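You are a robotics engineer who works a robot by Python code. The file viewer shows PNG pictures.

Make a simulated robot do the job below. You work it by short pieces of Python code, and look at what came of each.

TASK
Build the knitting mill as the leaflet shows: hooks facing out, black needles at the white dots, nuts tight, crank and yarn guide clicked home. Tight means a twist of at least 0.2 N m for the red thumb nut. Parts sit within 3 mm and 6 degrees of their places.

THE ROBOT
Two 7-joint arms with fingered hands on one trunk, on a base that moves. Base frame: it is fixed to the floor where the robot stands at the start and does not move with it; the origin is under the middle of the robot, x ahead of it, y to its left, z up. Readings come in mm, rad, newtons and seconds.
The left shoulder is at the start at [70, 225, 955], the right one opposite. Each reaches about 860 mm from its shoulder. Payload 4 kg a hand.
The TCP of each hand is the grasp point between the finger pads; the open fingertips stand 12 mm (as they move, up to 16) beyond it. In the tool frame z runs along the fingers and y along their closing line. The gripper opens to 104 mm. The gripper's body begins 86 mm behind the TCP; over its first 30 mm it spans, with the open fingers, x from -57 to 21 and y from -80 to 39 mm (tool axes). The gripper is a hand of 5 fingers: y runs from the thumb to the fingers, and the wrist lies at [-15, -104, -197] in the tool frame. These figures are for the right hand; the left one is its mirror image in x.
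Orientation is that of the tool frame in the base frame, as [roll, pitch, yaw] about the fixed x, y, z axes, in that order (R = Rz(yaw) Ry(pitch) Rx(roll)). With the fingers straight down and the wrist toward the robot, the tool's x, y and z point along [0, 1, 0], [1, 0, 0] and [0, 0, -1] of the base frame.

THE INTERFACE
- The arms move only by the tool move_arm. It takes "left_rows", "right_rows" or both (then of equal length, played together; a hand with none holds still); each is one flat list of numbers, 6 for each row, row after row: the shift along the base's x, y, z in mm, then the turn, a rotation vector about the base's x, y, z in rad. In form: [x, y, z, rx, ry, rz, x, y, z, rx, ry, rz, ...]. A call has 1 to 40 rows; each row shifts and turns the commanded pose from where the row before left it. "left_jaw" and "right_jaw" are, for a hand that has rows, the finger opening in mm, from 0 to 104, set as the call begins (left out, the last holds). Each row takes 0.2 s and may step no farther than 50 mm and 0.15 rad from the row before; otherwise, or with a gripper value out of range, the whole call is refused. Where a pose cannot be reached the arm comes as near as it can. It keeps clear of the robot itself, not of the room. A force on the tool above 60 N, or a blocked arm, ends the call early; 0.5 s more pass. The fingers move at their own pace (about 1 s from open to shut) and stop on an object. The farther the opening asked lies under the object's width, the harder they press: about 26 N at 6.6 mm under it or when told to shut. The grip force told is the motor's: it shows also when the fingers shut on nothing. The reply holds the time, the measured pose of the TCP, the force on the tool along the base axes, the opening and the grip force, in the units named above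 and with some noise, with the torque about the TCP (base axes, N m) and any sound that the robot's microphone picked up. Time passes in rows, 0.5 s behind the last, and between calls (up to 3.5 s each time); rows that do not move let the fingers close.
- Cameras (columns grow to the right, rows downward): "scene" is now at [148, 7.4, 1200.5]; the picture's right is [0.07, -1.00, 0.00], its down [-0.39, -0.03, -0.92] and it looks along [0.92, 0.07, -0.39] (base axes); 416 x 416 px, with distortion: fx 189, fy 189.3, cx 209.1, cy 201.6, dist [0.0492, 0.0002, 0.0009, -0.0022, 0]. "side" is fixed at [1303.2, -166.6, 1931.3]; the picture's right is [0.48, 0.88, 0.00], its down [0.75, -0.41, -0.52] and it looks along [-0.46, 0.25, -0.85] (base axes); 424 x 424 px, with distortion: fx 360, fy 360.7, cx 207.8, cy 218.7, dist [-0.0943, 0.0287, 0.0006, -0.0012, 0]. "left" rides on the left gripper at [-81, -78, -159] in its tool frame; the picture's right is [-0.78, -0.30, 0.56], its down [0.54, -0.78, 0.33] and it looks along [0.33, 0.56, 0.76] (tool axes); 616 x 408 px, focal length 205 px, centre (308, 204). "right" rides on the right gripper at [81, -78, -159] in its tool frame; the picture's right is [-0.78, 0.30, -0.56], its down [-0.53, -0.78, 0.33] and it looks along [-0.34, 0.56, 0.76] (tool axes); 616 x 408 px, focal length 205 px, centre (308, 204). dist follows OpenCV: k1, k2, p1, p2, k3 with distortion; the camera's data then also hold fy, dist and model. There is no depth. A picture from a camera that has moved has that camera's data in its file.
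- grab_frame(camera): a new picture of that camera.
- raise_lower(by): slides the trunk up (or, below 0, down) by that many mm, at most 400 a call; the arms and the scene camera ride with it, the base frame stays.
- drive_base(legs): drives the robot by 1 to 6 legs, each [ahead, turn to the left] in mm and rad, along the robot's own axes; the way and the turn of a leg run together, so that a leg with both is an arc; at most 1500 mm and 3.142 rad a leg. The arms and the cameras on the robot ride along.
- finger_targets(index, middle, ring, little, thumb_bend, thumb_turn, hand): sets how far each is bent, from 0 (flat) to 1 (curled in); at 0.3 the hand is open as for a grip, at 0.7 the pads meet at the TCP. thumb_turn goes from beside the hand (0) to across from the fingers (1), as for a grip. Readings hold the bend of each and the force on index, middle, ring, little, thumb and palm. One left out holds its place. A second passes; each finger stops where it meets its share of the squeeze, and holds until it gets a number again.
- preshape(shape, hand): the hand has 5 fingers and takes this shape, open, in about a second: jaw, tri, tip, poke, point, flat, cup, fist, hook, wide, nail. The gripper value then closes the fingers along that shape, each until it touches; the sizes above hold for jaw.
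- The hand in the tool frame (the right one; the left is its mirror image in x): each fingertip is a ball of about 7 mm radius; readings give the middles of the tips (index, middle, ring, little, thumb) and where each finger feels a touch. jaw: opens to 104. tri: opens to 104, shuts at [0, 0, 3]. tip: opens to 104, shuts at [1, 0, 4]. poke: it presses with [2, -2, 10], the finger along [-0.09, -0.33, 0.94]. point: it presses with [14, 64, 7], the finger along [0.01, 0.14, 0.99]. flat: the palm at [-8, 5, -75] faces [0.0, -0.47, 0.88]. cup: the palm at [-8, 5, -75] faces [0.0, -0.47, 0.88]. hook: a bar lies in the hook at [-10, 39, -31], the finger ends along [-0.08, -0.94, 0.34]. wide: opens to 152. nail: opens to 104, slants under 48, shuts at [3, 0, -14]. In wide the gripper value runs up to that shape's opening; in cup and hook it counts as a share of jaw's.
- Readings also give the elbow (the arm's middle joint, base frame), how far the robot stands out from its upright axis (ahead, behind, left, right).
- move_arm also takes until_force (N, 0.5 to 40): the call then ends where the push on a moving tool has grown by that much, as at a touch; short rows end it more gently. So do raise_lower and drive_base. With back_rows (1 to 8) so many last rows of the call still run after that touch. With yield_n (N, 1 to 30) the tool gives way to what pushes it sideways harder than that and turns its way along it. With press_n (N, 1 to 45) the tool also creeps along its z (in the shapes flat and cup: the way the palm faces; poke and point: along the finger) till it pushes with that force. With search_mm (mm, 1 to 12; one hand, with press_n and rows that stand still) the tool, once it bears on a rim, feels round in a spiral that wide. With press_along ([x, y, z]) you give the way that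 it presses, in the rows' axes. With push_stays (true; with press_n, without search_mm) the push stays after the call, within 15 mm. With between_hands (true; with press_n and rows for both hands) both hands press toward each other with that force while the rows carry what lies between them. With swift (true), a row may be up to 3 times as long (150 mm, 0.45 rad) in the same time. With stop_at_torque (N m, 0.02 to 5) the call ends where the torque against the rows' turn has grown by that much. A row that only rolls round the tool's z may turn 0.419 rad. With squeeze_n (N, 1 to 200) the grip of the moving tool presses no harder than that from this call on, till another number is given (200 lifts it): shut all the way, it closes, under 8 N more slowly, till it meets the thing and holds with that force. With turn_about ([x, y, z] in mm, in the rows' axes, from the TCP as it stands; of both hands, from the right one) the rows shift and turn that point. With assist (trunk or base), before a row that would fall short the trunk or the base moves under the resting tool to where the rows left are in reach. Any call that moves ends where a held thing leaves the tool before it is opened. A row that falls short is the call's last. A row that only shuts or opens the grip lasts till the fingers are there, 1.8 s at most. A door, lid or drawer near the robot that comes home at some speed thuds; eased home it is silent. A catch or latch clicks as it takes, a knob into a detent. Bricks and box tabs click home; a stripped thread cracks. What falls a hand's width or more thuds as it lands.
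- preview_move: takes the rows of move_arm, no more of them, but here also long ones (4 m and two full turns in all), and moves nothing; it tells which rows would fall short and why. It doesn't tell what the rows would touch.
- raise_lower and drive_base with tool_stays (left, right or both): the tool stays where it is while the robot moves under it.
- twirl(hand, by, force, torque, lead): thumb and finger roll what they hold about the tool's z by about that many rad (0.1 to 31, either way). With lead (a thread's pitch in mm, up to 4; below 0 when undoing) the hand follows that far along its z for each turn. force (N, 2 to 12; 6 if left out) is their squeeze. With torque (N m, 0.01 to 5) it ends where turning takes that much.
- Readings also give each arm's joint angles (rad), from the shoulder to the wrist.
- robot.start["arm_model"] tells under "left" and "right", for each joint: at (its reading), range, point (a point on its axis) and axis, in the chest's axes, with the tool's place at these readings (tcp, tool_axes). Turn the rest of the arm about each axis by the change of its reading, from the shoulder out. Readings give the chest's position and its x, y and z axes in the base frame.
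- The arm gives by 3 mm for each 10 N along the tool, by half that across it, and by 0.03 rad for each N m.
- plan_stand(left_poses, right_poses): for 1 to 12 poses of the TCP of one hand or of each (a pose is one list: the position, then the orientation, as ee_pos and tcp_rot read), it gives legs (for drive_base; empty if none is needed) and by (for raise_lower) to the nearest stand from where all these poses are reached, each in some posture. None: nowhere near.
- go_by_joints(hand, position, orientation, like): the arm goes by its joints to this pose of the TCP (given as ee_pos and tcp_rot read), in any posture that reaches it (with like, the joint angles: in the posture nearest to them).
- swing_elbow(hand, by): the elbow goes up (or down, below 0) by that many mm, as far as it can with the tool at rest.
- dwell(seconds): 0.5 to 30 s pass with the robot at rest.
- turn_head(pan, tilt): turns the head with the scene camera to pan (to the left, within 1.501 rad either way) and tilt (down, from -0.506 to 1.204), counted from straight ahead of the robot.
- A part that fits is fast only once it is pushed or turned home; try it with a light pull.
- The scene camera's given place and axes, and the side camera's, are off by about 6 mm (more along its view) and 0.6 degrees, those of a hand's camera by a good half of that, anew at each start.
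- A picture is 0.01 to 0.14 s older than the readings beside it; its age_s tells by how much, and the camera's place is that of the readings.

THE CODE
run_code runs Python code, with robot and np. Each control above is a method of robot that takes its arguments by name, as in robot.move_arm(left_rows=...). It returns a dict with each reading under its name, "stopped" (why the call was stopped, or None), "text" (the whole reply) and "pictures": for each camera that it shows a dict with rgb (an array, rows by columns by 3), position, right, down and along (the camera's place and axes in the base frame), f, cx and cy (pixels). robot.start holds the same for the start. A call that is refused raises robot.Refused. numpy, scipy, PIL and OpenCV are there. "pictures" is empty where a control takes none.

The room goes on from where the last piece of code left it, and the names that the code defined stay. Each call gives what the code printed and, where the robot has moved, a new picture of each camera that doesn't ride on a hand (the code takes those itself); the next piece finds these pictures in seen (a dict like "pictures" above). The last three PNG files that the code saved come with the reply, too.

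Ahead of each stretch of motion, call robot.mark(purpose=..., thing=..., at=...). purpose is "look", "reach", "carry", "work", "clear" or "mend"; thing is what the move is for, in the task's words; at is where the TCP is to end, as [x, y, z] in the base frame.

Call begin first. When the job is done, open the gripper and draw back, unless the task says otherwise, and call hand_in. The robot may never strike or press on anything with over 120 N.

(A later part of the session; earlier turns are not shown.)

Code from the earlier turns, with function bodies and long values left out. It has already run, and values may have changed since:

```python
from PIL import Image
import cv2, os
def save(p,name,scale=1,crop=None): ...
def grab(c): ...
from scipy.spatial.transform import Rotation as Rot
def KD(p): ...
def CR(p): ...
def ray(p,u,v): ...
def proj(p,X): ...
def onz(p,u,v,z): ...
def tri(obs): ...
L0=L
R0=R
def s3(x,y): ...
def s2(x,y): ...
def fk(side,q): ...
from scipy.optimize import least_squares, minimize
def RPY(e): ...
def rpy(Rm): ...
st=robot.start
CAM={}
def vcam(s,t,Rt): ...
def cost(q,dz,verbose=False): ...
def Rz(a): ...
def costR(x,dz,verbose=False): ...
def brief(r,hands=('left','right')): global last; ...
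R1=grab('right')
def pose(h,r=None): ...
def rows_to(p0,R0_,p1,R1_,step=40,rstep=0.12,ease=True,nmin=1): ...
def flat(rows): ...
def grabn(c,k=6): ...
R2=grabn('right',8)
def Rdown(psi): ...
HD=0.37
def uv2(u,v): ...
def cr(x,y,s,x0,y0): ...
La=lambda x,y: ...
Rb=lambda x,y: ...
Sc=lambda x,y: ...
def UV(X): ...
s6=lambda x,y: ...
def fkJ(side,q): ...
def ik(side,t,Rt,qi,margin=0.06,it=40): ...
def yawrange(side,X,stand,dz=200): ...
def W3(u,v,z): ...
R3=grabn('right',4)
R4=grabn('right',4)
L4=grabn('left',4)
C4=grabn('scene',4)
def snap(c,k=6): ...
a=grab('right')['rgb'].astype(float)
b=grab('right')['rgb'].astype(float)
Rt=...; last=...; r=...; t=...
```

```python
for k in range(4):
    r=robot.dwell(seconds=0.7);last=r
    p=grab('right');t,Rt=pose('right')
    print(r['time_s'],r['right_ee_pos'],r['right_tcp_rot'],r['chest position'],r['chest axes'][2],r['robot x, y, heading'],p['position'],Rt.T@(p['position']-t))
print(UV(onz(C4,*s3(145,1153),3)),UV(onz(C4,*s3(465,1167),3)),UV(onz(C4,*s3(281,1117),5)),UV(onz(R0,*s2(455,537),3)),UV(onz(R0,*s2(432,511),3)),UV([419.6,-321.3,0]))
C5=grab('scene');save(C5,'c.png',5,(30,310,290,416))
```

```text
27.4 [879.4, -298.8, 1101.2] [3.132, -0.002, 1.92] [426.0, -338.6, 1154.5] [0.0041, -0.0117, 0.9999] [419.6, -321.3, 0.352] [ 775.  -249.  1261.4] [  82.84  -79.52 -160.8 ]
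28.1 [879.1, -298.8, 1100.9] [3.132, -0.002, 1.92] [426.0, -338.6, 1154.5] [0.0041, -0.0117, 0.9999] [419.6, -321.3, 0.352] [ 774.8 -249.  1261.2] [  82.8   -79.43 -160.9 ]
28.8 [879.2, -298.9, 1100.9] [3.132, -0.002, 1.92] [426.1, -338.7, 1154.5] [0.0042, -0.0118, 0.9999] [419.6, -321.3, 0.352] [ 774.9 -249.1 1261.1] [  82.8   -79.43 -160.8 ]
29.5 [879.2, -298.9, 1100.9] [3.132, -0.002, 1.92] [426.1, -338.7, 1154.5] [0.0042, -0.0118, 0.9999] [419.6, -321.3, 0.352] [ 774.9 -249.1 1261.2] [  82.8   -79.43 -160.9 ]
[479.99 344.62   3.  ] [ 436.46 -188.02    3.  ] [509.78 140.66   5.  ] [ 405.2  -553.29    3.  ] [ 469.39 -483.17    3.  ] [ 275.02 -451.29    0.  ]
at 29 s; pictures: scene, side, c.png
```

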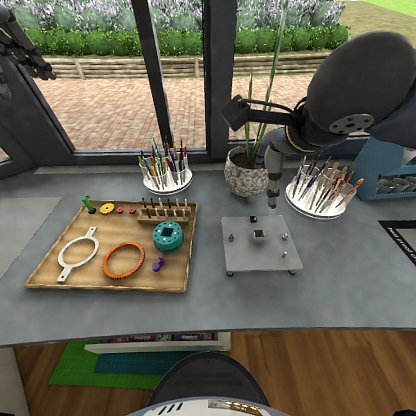

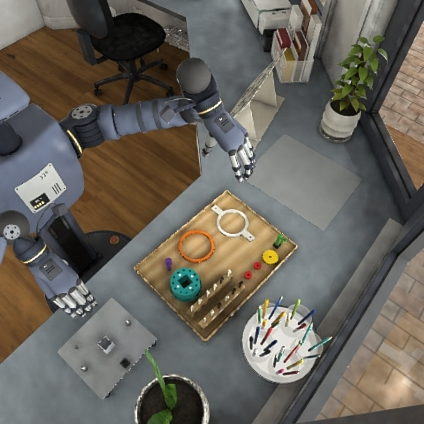

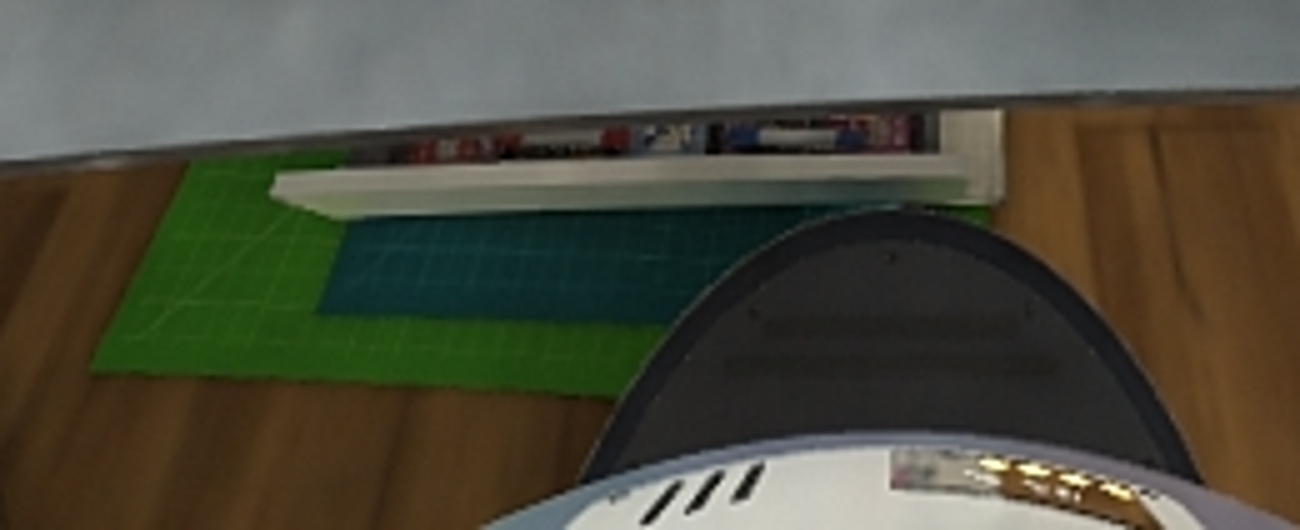

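```python
pts={'mill':W3(766,-638,900),'millHi':W3(766,-638,970),'stR':W3(766,-727,835),'pin':W3(702,-708,815),'sock':W3(848,-640,900),'F1':W3(896,-212,820),'B1':W3(951,-217,820),'B6':W3(939,-387,820),'F6':W3(885,-387,820),'guide':W3(957,1,820),'pinion':W3(965,-55,765),'nut1':W3(949,-113,765),'frame':W3(768,-26,760),'ring':W3(729,-190,760),'crank':W3(698,-303,770)}
for u,v,dh,dz in ((190,-300,0.8,200),(190,-300,0.8,120),(190,-250,0.65,150),(190,-330,1.0,150),(190,-400,0.6,150)):
    stand=(*uv2(u,v),HD+dh)
    print(u,v,dh,dz,{k:yawrange('right',X,stand,dz) for k,X in pts.items()})
```

```text
190 -300 0.8 200 {'mill': (-178, 201), 'millHi': (-178, -23), 'stR': (-187, 193), 'pin': (-191, 189), 'sock': (-183, 206), 'F1': (-134, 158), 'B1': (-98, 116), 'B6': (-144, 138), 'F6': (-115, 119), 'guide': (-22, 75), 'pinion': (-27, 81), 'nut1': (-60, 96), 'frame': (-100, 173), 'ring': (-64, 257), 'crank': (-59, 175)}
190 -300 0.8 120 {'mill': (-178, 182), 'millHi': (-159, 172), 'stR': (-187, 193), 'pin': (-191, -35), 'sock': (-183, 158), 'F1': (-125, 177), 'B1': (-108, 126), 'B6': (-154, 148), 'F6': (-115, 197), 'guide': (-22, 85), 'pinion': (-36, 90), 'nut1': (-69, 106), 'frame': (-100, 202), 'ring': (-64, 257), 'crank': None}
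190 -250 0.65 150 {'mill': (-179, 171), 'millHi': (-179, 162), 'stR': (-197, 192), 'pin': (-191, 189), 'sock': (-184, 118), 'F1': (-137, 155), 'B1': (-100, 114), 'B6': (-136, 127), 'F6': (-127, 195), 'guide': (-24, 73), 'pinion': (-39, 78), 'nut1': (-62, 94), 'frame': (-113, 189), 'ring': (-68, 254), 'crank': (-63, 249)}
190 -330 1.0 150 {'mill': None, 'millHi': None, 'stR': (-190, -24), 'pin': (-194, -28), 'sock': (-186, 165), 'F1': (-116, 206), 'B1': (-118, 135), 'B6': (-136, 127), 'F6': (-106, 234), 'guide': (-32, 95), 'pinion': (-46, 100), 'nut1': (-79, 115), 'frame': (-80, 231), 'ring': (-55, 267), 'crank': None}
190 -400 0.6 150 {'mill': (-150, 172), 'millHi': (-130, 201), 'stR': (-122, 189), 'pin': (-114, 207), 'sock': (-128, 184), 'F1': (-65, 111), 'B1': (-48, 88), 'B6': (-101, 113), 'F6': (-139, 173), 'guide': None, 'pinion': None, 'nut1': (8, 47), 'frame': (-15, 111), 'ring': (-81, 230), 'crank': (-60, 261)}
at 29 s; pictures: none, as the robot has not moved
```

```python
G=uv2(195,-300);hG=HD+0.8
x,y,h=last['robot x, y, heading']
A=np.array([[np.cos(h),np.cos(hG)],[np.sin(h),np.sin(hG)]]);d1,d2=np.linalg.solve(A,G-[x,y]);print(d1,d2)
robot.mark(purpose='mend',thing='needle cylinder',at=(np.append(G,0)+Rz(hG)@np.array([440,-130,1100.])).tolist())
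r=robot.drive_base(legs=[[float(d1),0],[0,float(hG-h)],[float(d2),0]]);brief(r)
print(r['robot x, y, heading'],UV(r['robot x, y, heading']),r['chest position'],r['chest axes'])
r=robot.turn_head(pan=-0.95,tilt=0.8);last=r
print(r['robot x, y, heading'],r['chest position'],r['chest axes'])
def snap(c,k=6):
    ps=[grab(c) for _ in range(k)]
    p=dict(ps[-1]);p['f32']=np.mean([q['rgb'].astype(np.float32) for q in ps],0);p['rgb']=np.clip(p['f32']+.5,0,255).astype(np.uint8)
    p['cam']=c;p['rd']={a:b for a,b in last.items() if a!='pictures'}
    return p
R5=snap('right');C5=snap('scene');save(R5,'r.png',2);save(C5,'c.png',3)
t,Rt=pose('right');print(Rt.T@(R5['position']-t))
```

```text
-223.08949679742673 205.3028045083812
t=34.9 stopped=None
 left: pos [ 223.3  393.2 1252. ] rot [-3.141, 0.002, 2.742] F [ 0.5  0.2 -0.2] T [0.03 0.   0.01] gap 104.0 grip 0.0 ff [0.1, 0.0, 0.1, 0.1, 0.0, 0.0] q [ 1.71  0.8  -0.73  1.6   1.2  -2.01  0.57] elbow [  -5.6  244.5 1196.4]
 right: pos [ 581.8  138.3 1101.5] rot [3.135, 0.002, 2.737] F [0.3 0.3 0.3] T [ 0.    0.06 -0.01] gap 103.7 grip 0.0 ff [0.1, 0.0, 0.1, 0.0, 0.1, 0.0] q [ 1.81  0.78 -1.27  2.26  1.34 -1.75  1.41] elbow [ 818.8 -104.2 1212.2]
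[292.1, -215.7, 1.167] [ 194.33 -306.73    1.17] [290.3, -213.9, 1151.3] [[0.3932, 0.9195, -0.0013], [-0.9195, 0.3932, -0.0001], [0.0004, 0.0013, 1.0]]
[292.1, -215.8, 1.169] [289.4, -214.0, 1152.3] [[0.3931, 0.9195, -0.0002], [-0.9195, 0.3931, 0.0], [0.0, 0.0002, 1.0]]
[  80.43  -77.81 -160.24]
at 37 s; pictures: scene, side, r.png, c.png
```

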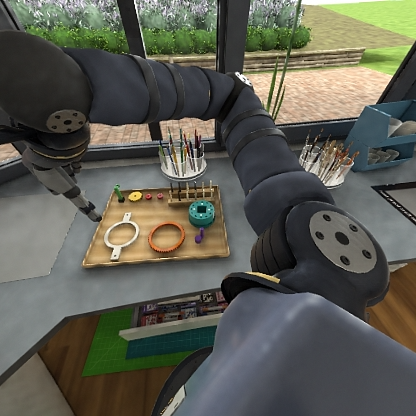

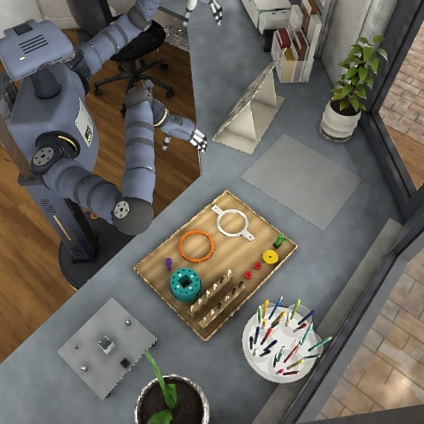

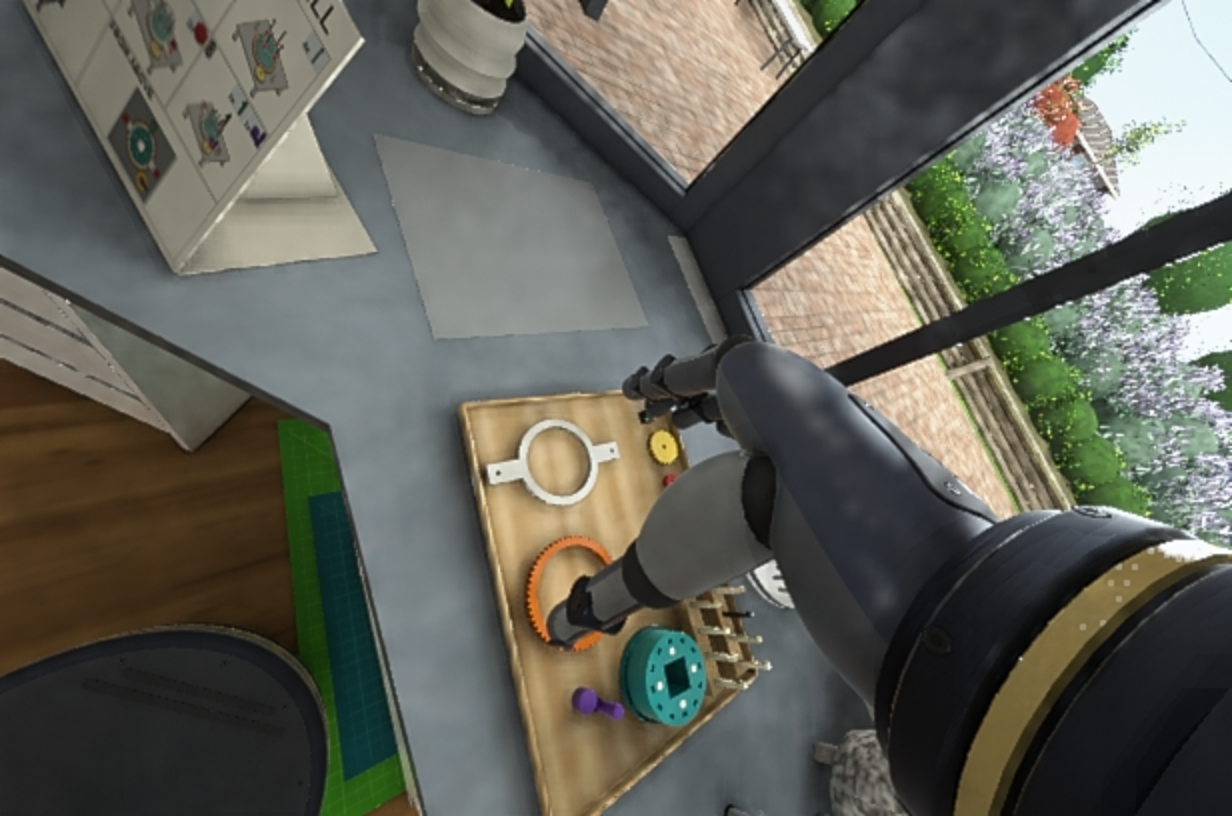

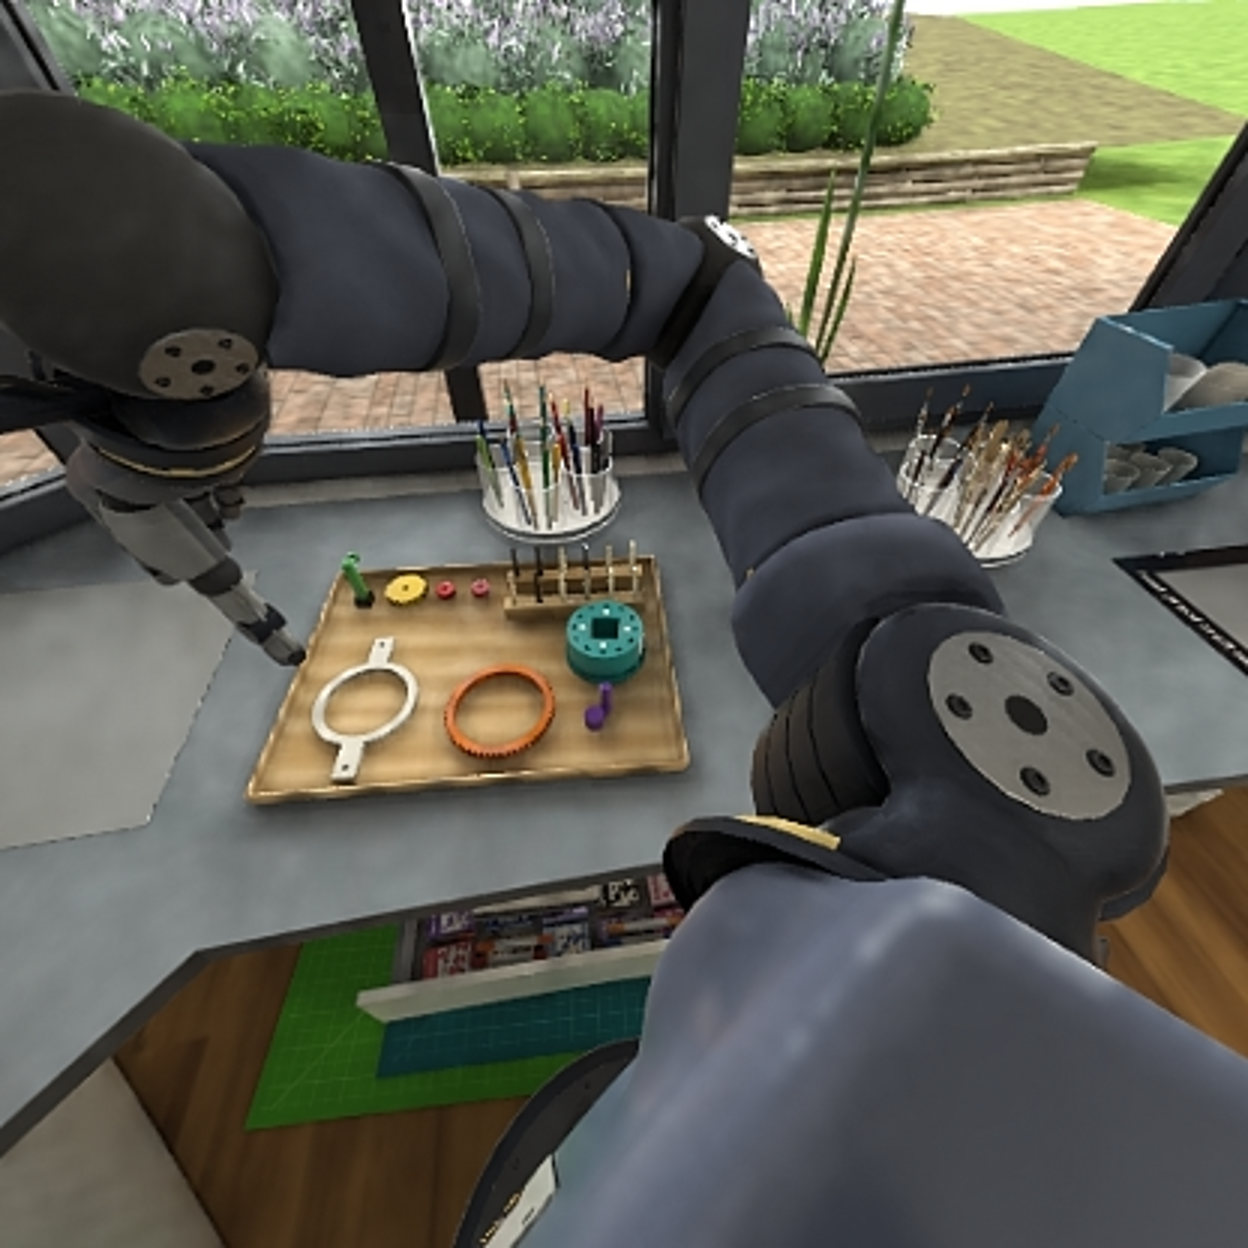

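```python
def rect(p,c,half,sc=6,yaw=None,z=None,interp=cv2.INTER_CUBIC):
    # top view: image up = azimuth yaw, centred at c
    yaw=HD if yaw is None else yaw
    hx,hy=(half,half) if np.isscalar(half) else half
    nx,ny=int(2*hx*sc),int(2*hy*sc)
    j,i=np.meshgrid(np.arange(nx),np.arange(ny))
    a=(ny/2-.5-i)/sc;b=(nx/2-.5-j)/sc
    X=np.stack([c[0]+a*np.cos(yaw)-b*np.sin(yaw),c[1]+a*np.sin(yaw)+b*np.cos(yaw),np.full(a.shape,c[2] if z is None else z)],-1).reshape(-1,3)
    uv=pj(p,X).reshape(ny,nx,2).astype(np.float32)
    im=p['f32'] if 'f32' in p else p['rgb'].astype(np.float32)
    return cv2.remap(im,uv[...,0],uv[...,1],interp)
def pj(p,X):
    if 'dist' in p and p['dist'] is not None and np.any(p['dist']): return proj(p,X)
    Xc=(np.atleast_2d(X)-p['position'])@CR(p).T
    return Xc[:,:2]/Xc[:,2:]*p['f']+[p['cx'],p['cy']]
def sv(im,name,gain=1.0): Image.fromarray(np.clip(np.array(im)*gain,0,255).astype(np.uint8)).save(name)
cyl=np.array([871.2,-18.1,804.4])
ims=[rect(p,cyl,60,4) for p in (R0,R1,R3,R4,R5,L4)]
sv(np.vstack([np.hstack(ims[:3]),np.hstack(ims[3:])]),'a.png',1.4)
```

```text
at 37 s; pictures: a.png
```

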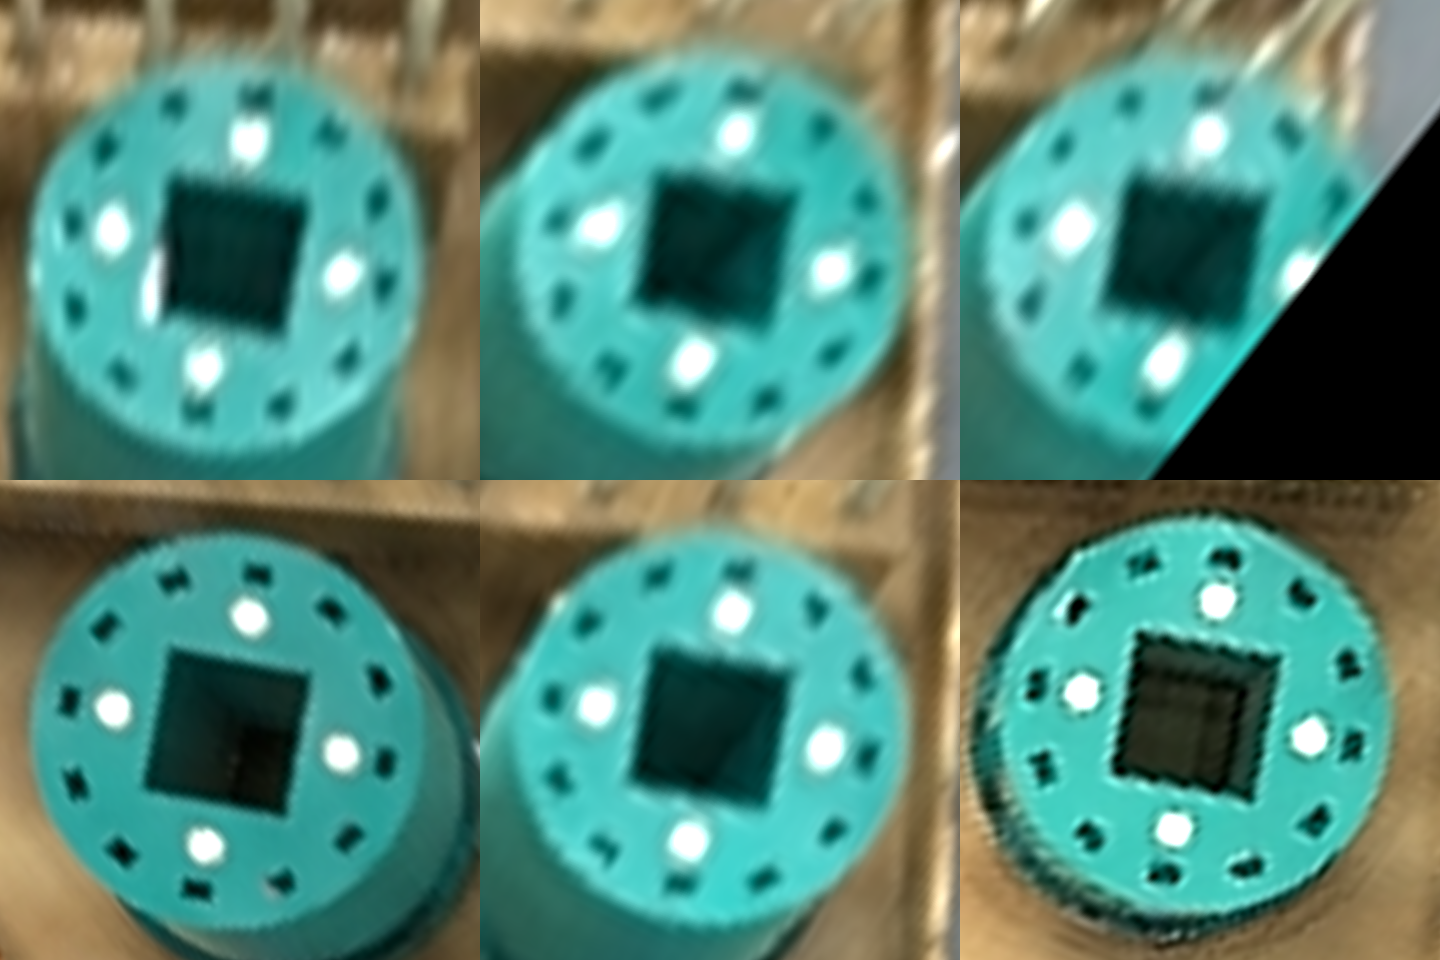

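```python
def grid(im,sc,step=10):
    im=np.ascontiguousarray(np.clip(im,0,255).astype(np.uint8));h,w=im.shape[:2]
    for a in range(-40,41):
        for b in range(-40,41):
            x=int(round(w/2-.5+a*step*sc));y=int(round(h/2-.5+b*step*sc))
            if 0<=x<w and 0<=y<h: cv2.circle(im,(x,y),2 if (a==0 or b==0) else 1,(0,0,255) if (a%5 or b%5) else (255,0,255),-1)
    return im
sv(np.hstack([grid(rect(p,W3(729,-190,766),75,5)*1.3,5) for p in (L4,R4)]),'a.png')
sv(np.hstack([grid(rect(p,W3(768,-26,760),(75,115),5)*1.3,5) for p in (L4,R5)]),'b.png')
sv(grid(rect(R4,W3(766,-638,805),125,5)*1.6,5),'c.png')
```

```text
at 37 s; pictures: a.png, b.png, c.png
```

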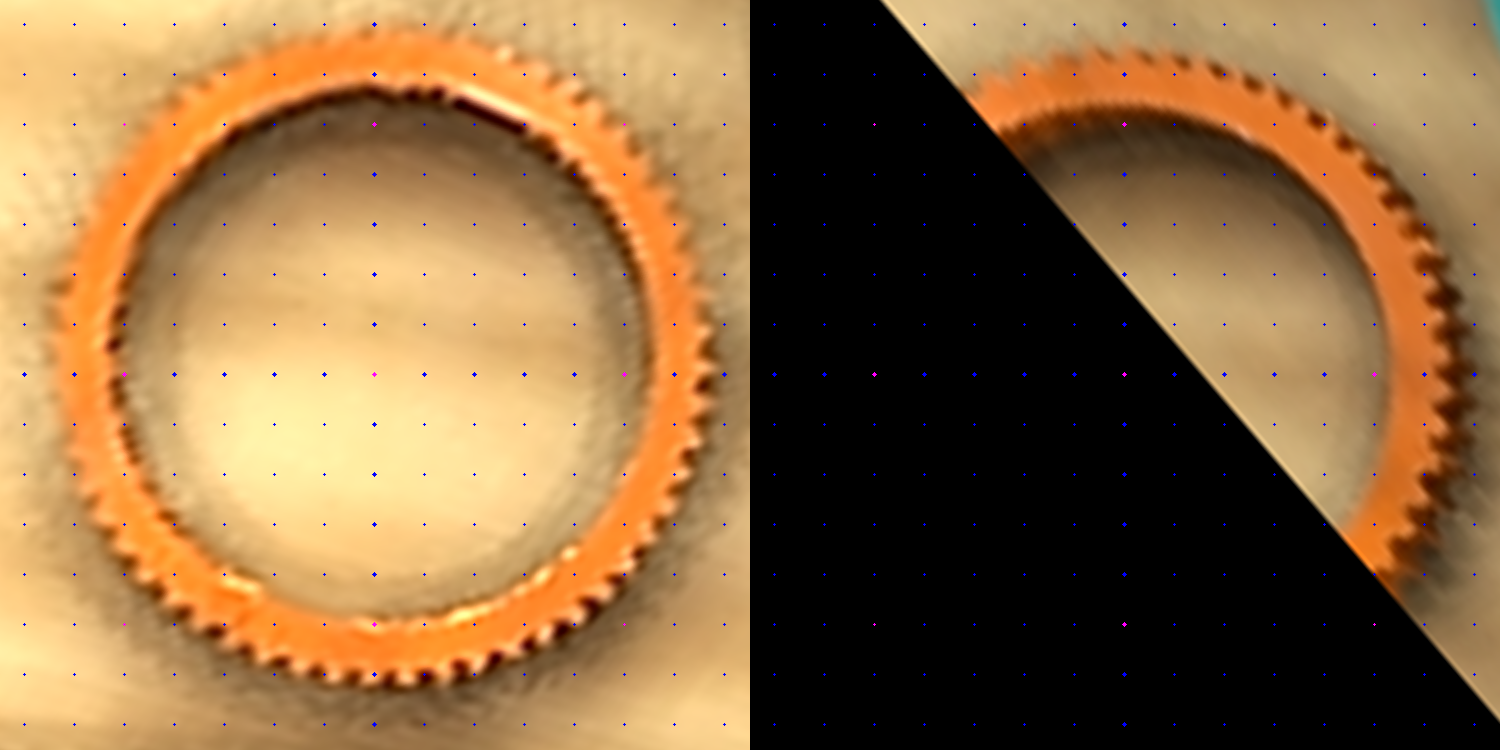

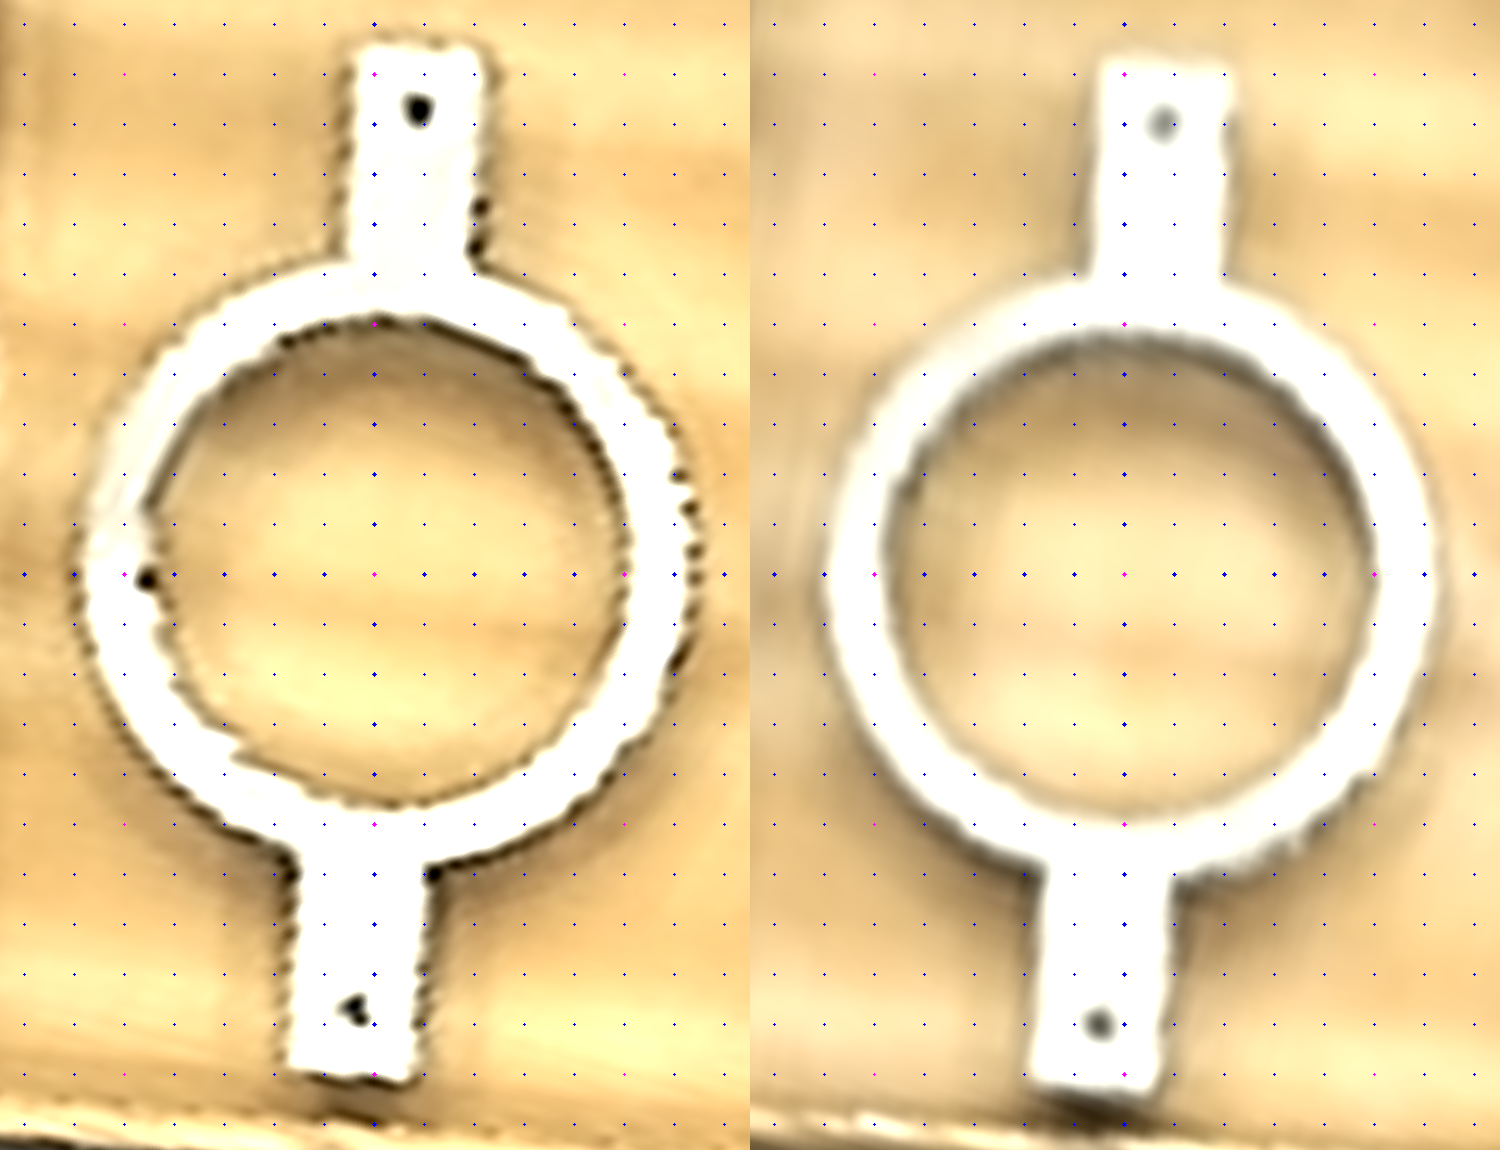

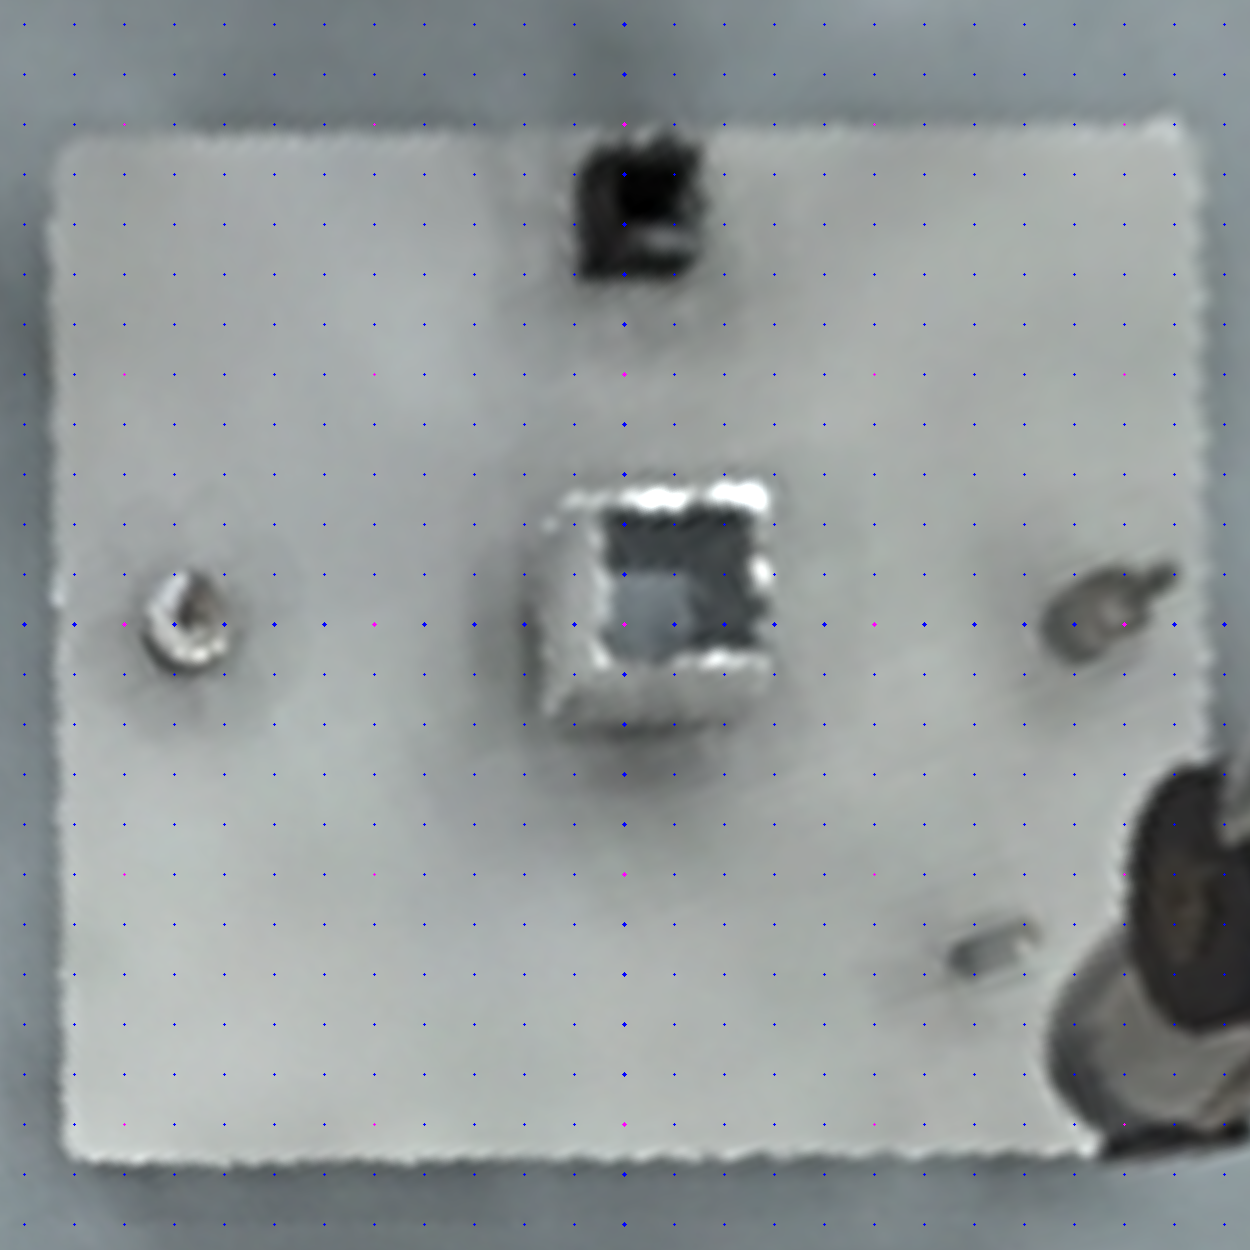

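```python
def yaw_of(Rt): return np.arctan2(Rt[1,1],Rt[0,1])
def wrap(a): return (a+np.pi)%(2*np.pi)-np.pi
def path_rows(wps,Rend=None,dyaw=None,h='right',step=38,rstep=0.3,rad=35,turn_span=(0,1),p0=None,R0_=None):
    """smooth path through waypoints; the turn is spread over turn_span of the way"""
    if p0 is None: p0,R0_=pose(h)
    pts=[p0]+[np.array(w,float) for w in wps]
    dense=[pts[0]]
    for i in range(1,len(pts)):
        a,b=pts[i-1],pts[i]
        if i<len(pts)-1:
            c=pts[i+1];la,lc=np.linalg.norm(b-a),np.linalg.norm(c-b)
            rr=min(rad,la/2,lc/2)
            s=b+(a-b)/max(la,1e-6)*rr;e=b+(c-b)/max(lc,1e-6)*rr
            dense+=list(np.linspace(dense[-1],s,40))[1:]
            dense+=[(1-t)**2*s+2*t*(1-t)*b+t*t*e for t in np.linspace(0,1,15)[1:]]
        else: dense+=list(np.linspace(dense[-1],b,40))[1:]
    dense=np.array(dense);sl=np.concatenate([[0],np.cumsum(np.linalg.norm(np.diff(dense,axis=0),axis=1))]);Lt=max(sl[-1],1e-6)
    if Rend is None: Rend=R0_
    if dyaw is None: dyaw=wrap(yaw_of(Rend)-yaw_of(R0_))
    else: dyaw=dyaw+wrap(yaw_of(Rend)-yaw_of(R0_)-dyaw)
    rest=Rot.from_matrix(Rz(-dyaw)@Rend@R0_.T).as_rotvec()
    f=np.clip((sl/Lt-turn_span[0])/(turn_span[1]-turn_span[0]),0,1)
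    if sl[-1]<1e-3: f=np.linspace(0,1,len(sl))
    tot=abs(dyaw)+np.linalg.norm(rest)
    cost=np.concatenate([[0],np.cumsum(np.maximum(np.diff(sl)/step,np.diff(f)*tot/min(rstep,0.14))+1e-9)])
    nrow=max(1,int(np.ceil(cost[-1])))
    w=np.ones(nrow) if nrow<3 else np.concatenate([[.5],np.ones(nrow-1),[.5]])
    cs=np.concatenate([[0],np.cumsum(w)])/w.sum()*cost[-1]
    Pp=np.array([np.interp(cs,cost,dense[:,k]) for k in range(3)]).T;ff=np.interp(cs,cost,f)
    Rs=[Rz(dyaw*a)@Rot.from_rotvec(rest*a).as_matrix() for a in ff]
    return [list(np.concatenate([Pp[i+1]-Pp[i],Rot.from_matrix(Rs[i+1]@Rs[i].T).as_rotvec()])) for i in range(len(ff)-1)]
def run(rows,h='right',jaw=None,quiet=False,**kw):
    global last
    for i in range(0,len(rows),40):
        a={h+'_rows':flat(rows[i:i+40])}
        if jaw is not None: a[h+'_jaw']=jaw
        r=robot.move_arm(**a,**kw);last=r
        if r['stopped']: break
    if not quiet or r['stopped']: brief(r,[h])
    return r
def prev(rows,h='right'):
    t=robot.preview_move(**{h+'_rows':flat(rows[:40])})['text'];print(len(rows),'rows:',t.split('\n')[0] if t.startswith('every') else t);return t.startswith('every')
cyl=np.array([871.2,-15.5,804.4]);cyaw=HD-0.183
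Rg=Rdown(cyaw+np.pi/2)
rows=path_rows([[cyl[0]-15,cyl[1]+8,940],[cyl[0],cyl[1],875]],Rg,turn_span=(0,0.85))
if prev(rows):
    robot.mark(purpose='reach',thing='needle cylinder',at=[871,-16,797])
    r=robot.preshape(shape='wide',hand='right');last=r
    r=run(rows,jaw=118)
    R6=snap('right');save(R6,'r.png',2);print(r['right_fingertips'],r['chest axes'][2])
    t,Rt=pose('right');print(Rt.T@(R6['position']-t))
```

```text
12 rows: every row is in reach
t=40.3 stopped=None
 right: pos [871.3 -15.9 876. ] rot [3.141, -0.006, -2.959] F [ 0.7  0.6 -0.5] T [ 0.01  0.02 -0.02] gap 118.3 grip 0.0 ff [0.1, 0.0, 0.1, 0.0, 0.0, 0.0] q [ 1.3   1.74 -1.59  1.88  1.92 -0.73 -0.66] elbow [ 812.5 -398.2 1160.5]
  > right joints allow a turn about the tool's z of: [2.967, -2.793]
[[5.6, 65.9, -1.2], [-10.7, 65.9, -0.2], [-28.1, 66.9, -3.8], [-42.9, 64.0, -23.9], [0.2, -65.8, -2.0]] [0.0001, 0.0001, 1.0]
[  81.28  -77.51 -158.96]
at 40 s; pictures: scene, side, r.png
```

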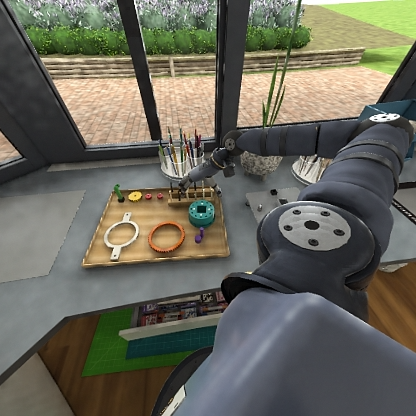

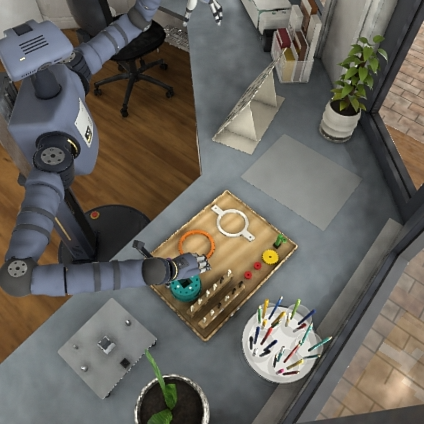

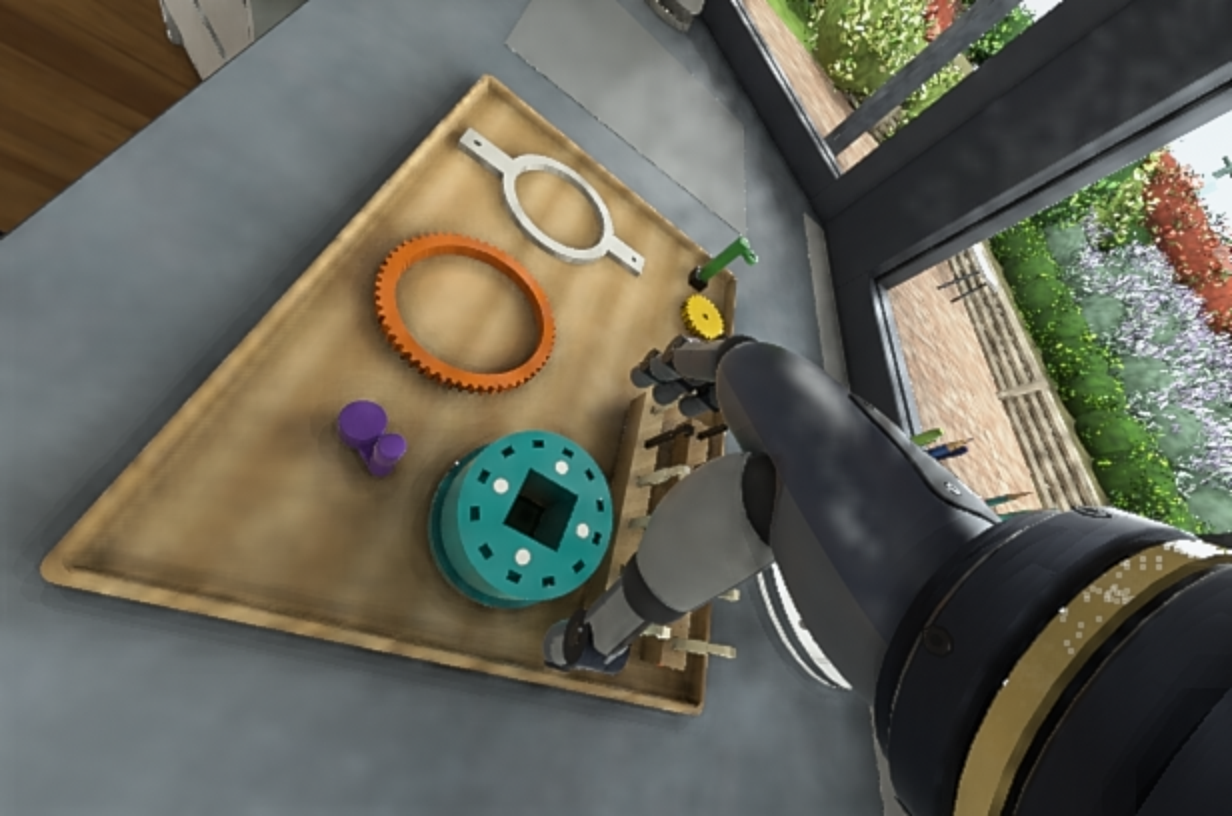

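```python
from scipy import ndimage as ndi
def blob(p,X,rad,chan,sign,sc=6,thr=0.35,iters=2,yaw=0.):
    """centroid of a dark (sign -1) or light (+1) spot near X on the plane z=X[2]; returns world point, contrast"""
    X=np.array(X,float)
    for _ in range(iters):
        im=rect(p,X,rad*1.25,sc,yaw=yaw);g=sign*chan(im);n_=g.shape[0]
        j,i=np.meshgrid(np.arange(n_),np.arange(n_));a=(n_/2-.5-i)/sc;b=(n_/2-.5-j)/sc;rr=np.hypot(a,b)
        bg=np.median(g[(rr>rad*0.95)&(rr<rad*1.25)]);d=(g-bg)*(rr<rad);pk=d.max()
        w=np.maximum(d-thr*pk,0)
        lab,_n=ndi.label(w>0)
        if _n==0: return X,0
        w=w*(lab==lab.flat[np.argmax(d)])
        da,db=(w*a).sum()/w.sum(),(w*b).sum()/w.sum()
        X=X+[da*np.cos(yaw)-db*np.sin(yaw),da*np.sin(yaw)+db*np.cos(yaw),0]
    return X,pk
Gch=lambda im:im[...,1];Rch=lambda im:im[...,0];Lum=lambda im:im.mean(-1)
def cyl_pts(c,yaw,rs=40.,rd=29.,hd=0.8):
    S=[np.array(c)+[rs*np.cos(yaw+k*np.pi/6),rs*np.sin(yaw+k*np.pi/6),0] for k in range(12)]
    D=[np.array(c)+[rd*np.cos(yaw+k*np.pi/2),rd*np.sin(yaw+k*np.pi/2),hd] for k in range(4)]
    return np.array(S+D)
def inimg(p,X,m=6):
    uv=pj(p,X)[0];h,w=p['rgb'].shape[:2];return m<uv[0]<w-m and m<uv[1]<h-m
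def cyl_obs(p,c,yaw,skip=()):
    Pn=cyl_pts(c,yaw);sh=[]
    for k in range(12,16):
        if inimg(p,Pn[k]) and k not in skip:
            X,pk=blob(p,Pn[k],8,Rch,1)
            if pk>40: sh.append(X-Pn[k])
    sh=np.median(sh,0);out={}
    for k in range(16):
        if k in skip or not inimg(p,Pn[k]): continue
        X,pk=blob(p,Pn[k]+sh,5.5 if k<12 else 6.5,Gch if k<12 else Rch,-1 if k<12 else 1)
        if pk>15 and np.linalg.norm(X-Pn[k]-sh)<2.5: out[k]=pj(p,X)[0]
    return out
views={'R0':R0,'R1':R1,'R3':R3,'R4':R4,'R5':R5,'R6':R6}
OBS={k:cyl_obs(p,cyl,cyaw) for k,p in views.items()}
print({k:len(v) for k,v in OBS.items()})
# other point marks: clamp holes, nut holes, pinion hole
marks={'fh1':(W3(858,-34,760),6),'fh2':(W3(678,-21,760),6),'pin':(W3(965,-55,766),8),'n1':(W3(949,-113,769),7),'n2':(W3(945,-163,769),7)}
vis={'fh1':['R0','R5','R6'],'fh2':['R0','R5','R6'],'pin':['R4','R5','R6'],'n1':['R0','R4'],'n2':['R0','R4']}
MO={}
for m,(X,rad) in marks.items():
    for v in vis[m]:
        Y,pk=blob(views[v],X,rad,Rch,-1,iters=3);print(m,v,UV(Y),round(pk));MO[m,v]=pj(views[v],Y)[0]
```

```text
{'R0': 16, 'R1': 16, 'R3': 10, 'R4': 16, 'R5': 16, 'R6': 16}
fh1 R0 [858.26 -32.06 760.  ] 149
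fh1 R5 [858.24 -33.81 760.  ] 113
fh1 R6 [857.88 -30.61 760.  ] 143
fh2 R0 [677.63 -18.38 760.  ] 168
fh2 R5 [678.   -20.94 760.  ] 157
fh2 R6 [676.86 -16.91 760.  ] 149
pin R4 [959.74 -50.45 766.  ] 140
pin R5 [958.96 -52.25 766.  ] 114
pin R6 [960.35 -52.19 766.  ] 135
n1 R0 [ 947.48 -109.44  769.  ] 58
n1 R4 [ 947.07 -107.83  769.  ] 93
n2 R0 [ 944.62 -160.08  769.  ] 46
n2 R4 [ 943.33 -158.03  769.  ] 94
at 40 s; pictures: none, as the robot has not moved
```

```python
TCPR={'R0':(st['right_ee_pos'],st['right_tcp_rot']),'R1':([395.7,294.4,1269.2],[3.141,-0.004,2.69]),'R3':([310.4,338.5,1101.2],[3.132,-0.002,2.692]),'R4':([873.2,-295.0,1103.7],[3.127,0.005,1.922]),'R5':(R5['rd']['right_ee_pos'],R5['rd']['right_tcp_rot']),'R6':(R6['rd']['right_ee_pos'],R6['rd']['right_tcp_rot'])}
CAMn=(np.array([81.,-78.,-159.]),Rot.from_rotvec([0.6743,-0.6705,-2.5056]).as_matrix())
CAM['right']=CAMn
def corr(p,d):
    q=dict(p);M=CR(p);Rt=M.T@CAMn[1]      # tool axes in the world
    q['position']=p['position']+Rt@d[:3];M2=Rot.from_rotvec(d[3:6]).as_matrix()@M
    q['right'],q['down'],q['along']=M2;q['raw']=p
    return q
mk=list(marks)
def solve(hyp):
    base={v:(views[v] if hyp==1 else vcam('right',np.array(TCPR[v][0]),RPY(TCPR[v][1]))) for v in views}
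    def f(x,vb=False):
        d=x[:6];Pn=cyl_pts(x[6:9],x[9],*x[10:13]);res=[]
        for v in views:
            q=corr(base[v],d);e=np.array([pj(q,Pn[k])[0]-uv for k,uv in OBS[v].items()]);res+=list(e.ravel()*0.6)
            if vb: print(v,'mean',e.mean(0),'sd',e.std(0))
        for (m,v),uv in MO.items():
            i=mk.index(m);e=pj(corr(base[v],d),x[13+3*i:16+3*i])[0]-uv;res+=list(e)
            if vb: print(m,v,e,end='; ')
        return np.concatenate([res,d[:3]/3*0.2,d[3:6]/0.006*0.2])
    x0=np.concatenate([np.zeros(6),cyl,[cyaw,40,29,0.8]]+[marks[m][0] for m in mk])
    o=least_squares(f,x0,x_scale='jac');f(o.x,True)
    cov=np.linalg.inv(o.jac.T@o.jac)*0.2**2
    print('\nhyp',hyp,'cost',o.cost,'d',o.x[:3],np.degrees(o.x[3:6]),'sd',np.sqrt(np.diag(cov))[:3],'cyl',o.x[6:9],np.degrees(o.x[9]-HD),o.x[10:13]);print([UV(o.x[13+3*i:16+3*i]) for i in range(len(mk))])
    return o.x
x1=solve(1);x2=solve(2)
```

```text
R0 mean [-0.13 -0.04] sd [0.12 0.08]
R1 mean [-0.18 -0.22] sd [0.07 0.16]
R3 mean [0.19 0.25] sd [0.08 0.13]
R4 mean [0.17 0.04] sd [0.19 0.06]
R5 mean [-0.01  0.13] sd [0.08 0.12]
R6 mean [ 0.02 -0.11] sd [0.04 0.12]
fh1 R0 [-0.14 -0.15]; fh1 R5 [-0.11  0.32]; fh1 R6 [0.01 0.13]; fh2 R0 [-0.01 -0.23]; fh2 R5 [-0.21  0.15]; fh2 R6 [-0.04  0.12]; pin R4 [-0.12  0.14]; pin R5 [ 0.08 -0.08]; pin R6 [0.13 0.11]; n1 R0 [-0.04 -0.24]; n1 R4 [-0.01  0.22]; n2 R0 [-0.05 -0.22]; n2 R4 [0.   0.21]; 
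hyp 1 cost 1.3301947422093088 d [ 1.3   0.25 -0.37] [-0.07 -0.15 -0.02] sd [0.26 0.4  2.98] cyl [868.54 -15.67 805.2 ] -10.89072742386758 [40.17 29.11  0.29]
[array([855.95, -33.69, 764.24]), array([676.77, -20.21, 764.05]), array([960.57, -50.88, 767.19]), array([ 946.3 , -110.27,  772.62]), array([ 941.91, -160.87,  773.74])]
R0 mean [0.14 0.21] sd [0.12 0.08]
R1 mean [ 0.4  -0.14] sd [0.07 0.15]
R3 mean [-0.39 -0.25] sd [0.09 0.14]
R4 mean [-0.11 -0.25] sd [0.19 0.05]
R5 mean [0.08 0.25] sd [0.09 0.12]
R6 mean [-0.1   0.03] sd [0.06 0.15]
fh1 R0 [-0.14  0.21]; fh1 R5 [0.07 0.16]; fh1 R6 [ 0.24 -0.07]; fh2 R0 [-0.02  0.26]; fh2 R5 [ 0.16 -0.03]; fh2 R6 [ 0.15 -0.14]; pin R4 [-0.09 -0.07]; pin R5 [0.03 0.05]; pin R6 [-0.04  0.21]; n1 R0 [0.05 0.3 ]; n1 R4 [ 0.01 -0.27]; n2 R0 [0.06 0.26]; n2 R4 [-0.   -0.24]; 
hyp 2 cost 2.3257836661737636 d [ 2.66  1.22 -0.61] [ 0.18 -0.14 -0.04] sd [0.26 0.4  2.97] cyl [867.89 -17.36 805.36] -11.064180733698343 [39.99 28.97  0.4 ]
[array([856.32, -34.6 , 762.58]), array([677.05, -20.95, 762.78]), array([960.65, -52.62, 764.62]), array([ 946.85, -111.43,  770.16]), array([ 942.13, -162.19,  771.59])]
at 40 s; pictures: none, as the robot has not moved
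```

```python
DC=x1[:6].copy();cyl=x1[6:9].copy();cyaw=x1[9]
def cs(c='right',k=6):
    p=snap(c,k);return corr(p,DC)
def hpose(p):
    raw=p.get('raw',p);Rt=CR(raw).T@CAMn[1];return raw['position']-Rt@CAMn[0],Rt
def here():
    return hpose(grab('right'))
def to(wps,Rend=None,**kw):
    p0,R0_=here();return path_rows(wps,Rend,p0=p0,R0_=R0_,**kw)
Rg=Rdown(cyaw+np.pi/2)
g=cyl+Rg@np.array([4,0,0]);g[2]=797
rows=to([[g[0],g[1],840],g],Rg,step=22,turn_span=(0,.5))
robot.mark(purpose='reach',thing='needle cylinder',at=g.tolist())
r=run(rows,jaw=114)
R7=cs();save(R7,'a.png',4,(180,120,460,370));print(hpose(R7)[0],g)
r=run([[0]*6],jaw=87,squeeze_n=20);print(r['right_fingertips'])
R8=cs();save(R8,'b.png',4,(180,120,460,370))
```

```text
t=41.8 stopped=None
 right: pos [867.3 -15.2 808.6] rot [3.095, 0.023, -2.966] F [ 0.3 -7.7 23.3] T [ 1.58  0.08 -0.01] gap 116.7 grip 0.1 ff [0.2, 24.4, 0.0, 0.1, 0.0, 0.0] q [ 1.2   1.67 -1.72  1.83  2.   -0.46 -0.81] elbow [ 821.8 -380.6 1152.3]
  > right joints allow a turn about the tool's z of: [0.0, -2.793]
[864.4  -14.01 807.51] [864.6  -16.39 797.  ]
t=44.5 stopped=None
 right: pos [865.  -11.3 810.3] rot [3.085, 0.021, -2.965] F [-1.3  0.8 24.5] T [1.56 0.27 0.06] gap 94.4 grip 0.0 ff [10.1, 15.1, 0.1, 0.0, 0.0, 0.0] q [ 1.2   1.67 -1.72  1.83  2.02 -0.46 -0.82] elbow [ 823.  -379.7 1153.6]
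  > left_mean force: [-0.06, 0.08, -0.17]
  > right_mean force: [-0.9, 3.28, 22.34]
  > right joints allow a turn about the tool's z of: [0.0, -2.793]
[[5.5, 53.9, 3.0], [-11.3, 58.8, 2.1], [-27.3, 50.9, 0.0], [-43.8, 50.8, -16.1], [0.3, -52.3, 2.5]]
at 45 s; pictures: scene, side, a.png, b.png
```

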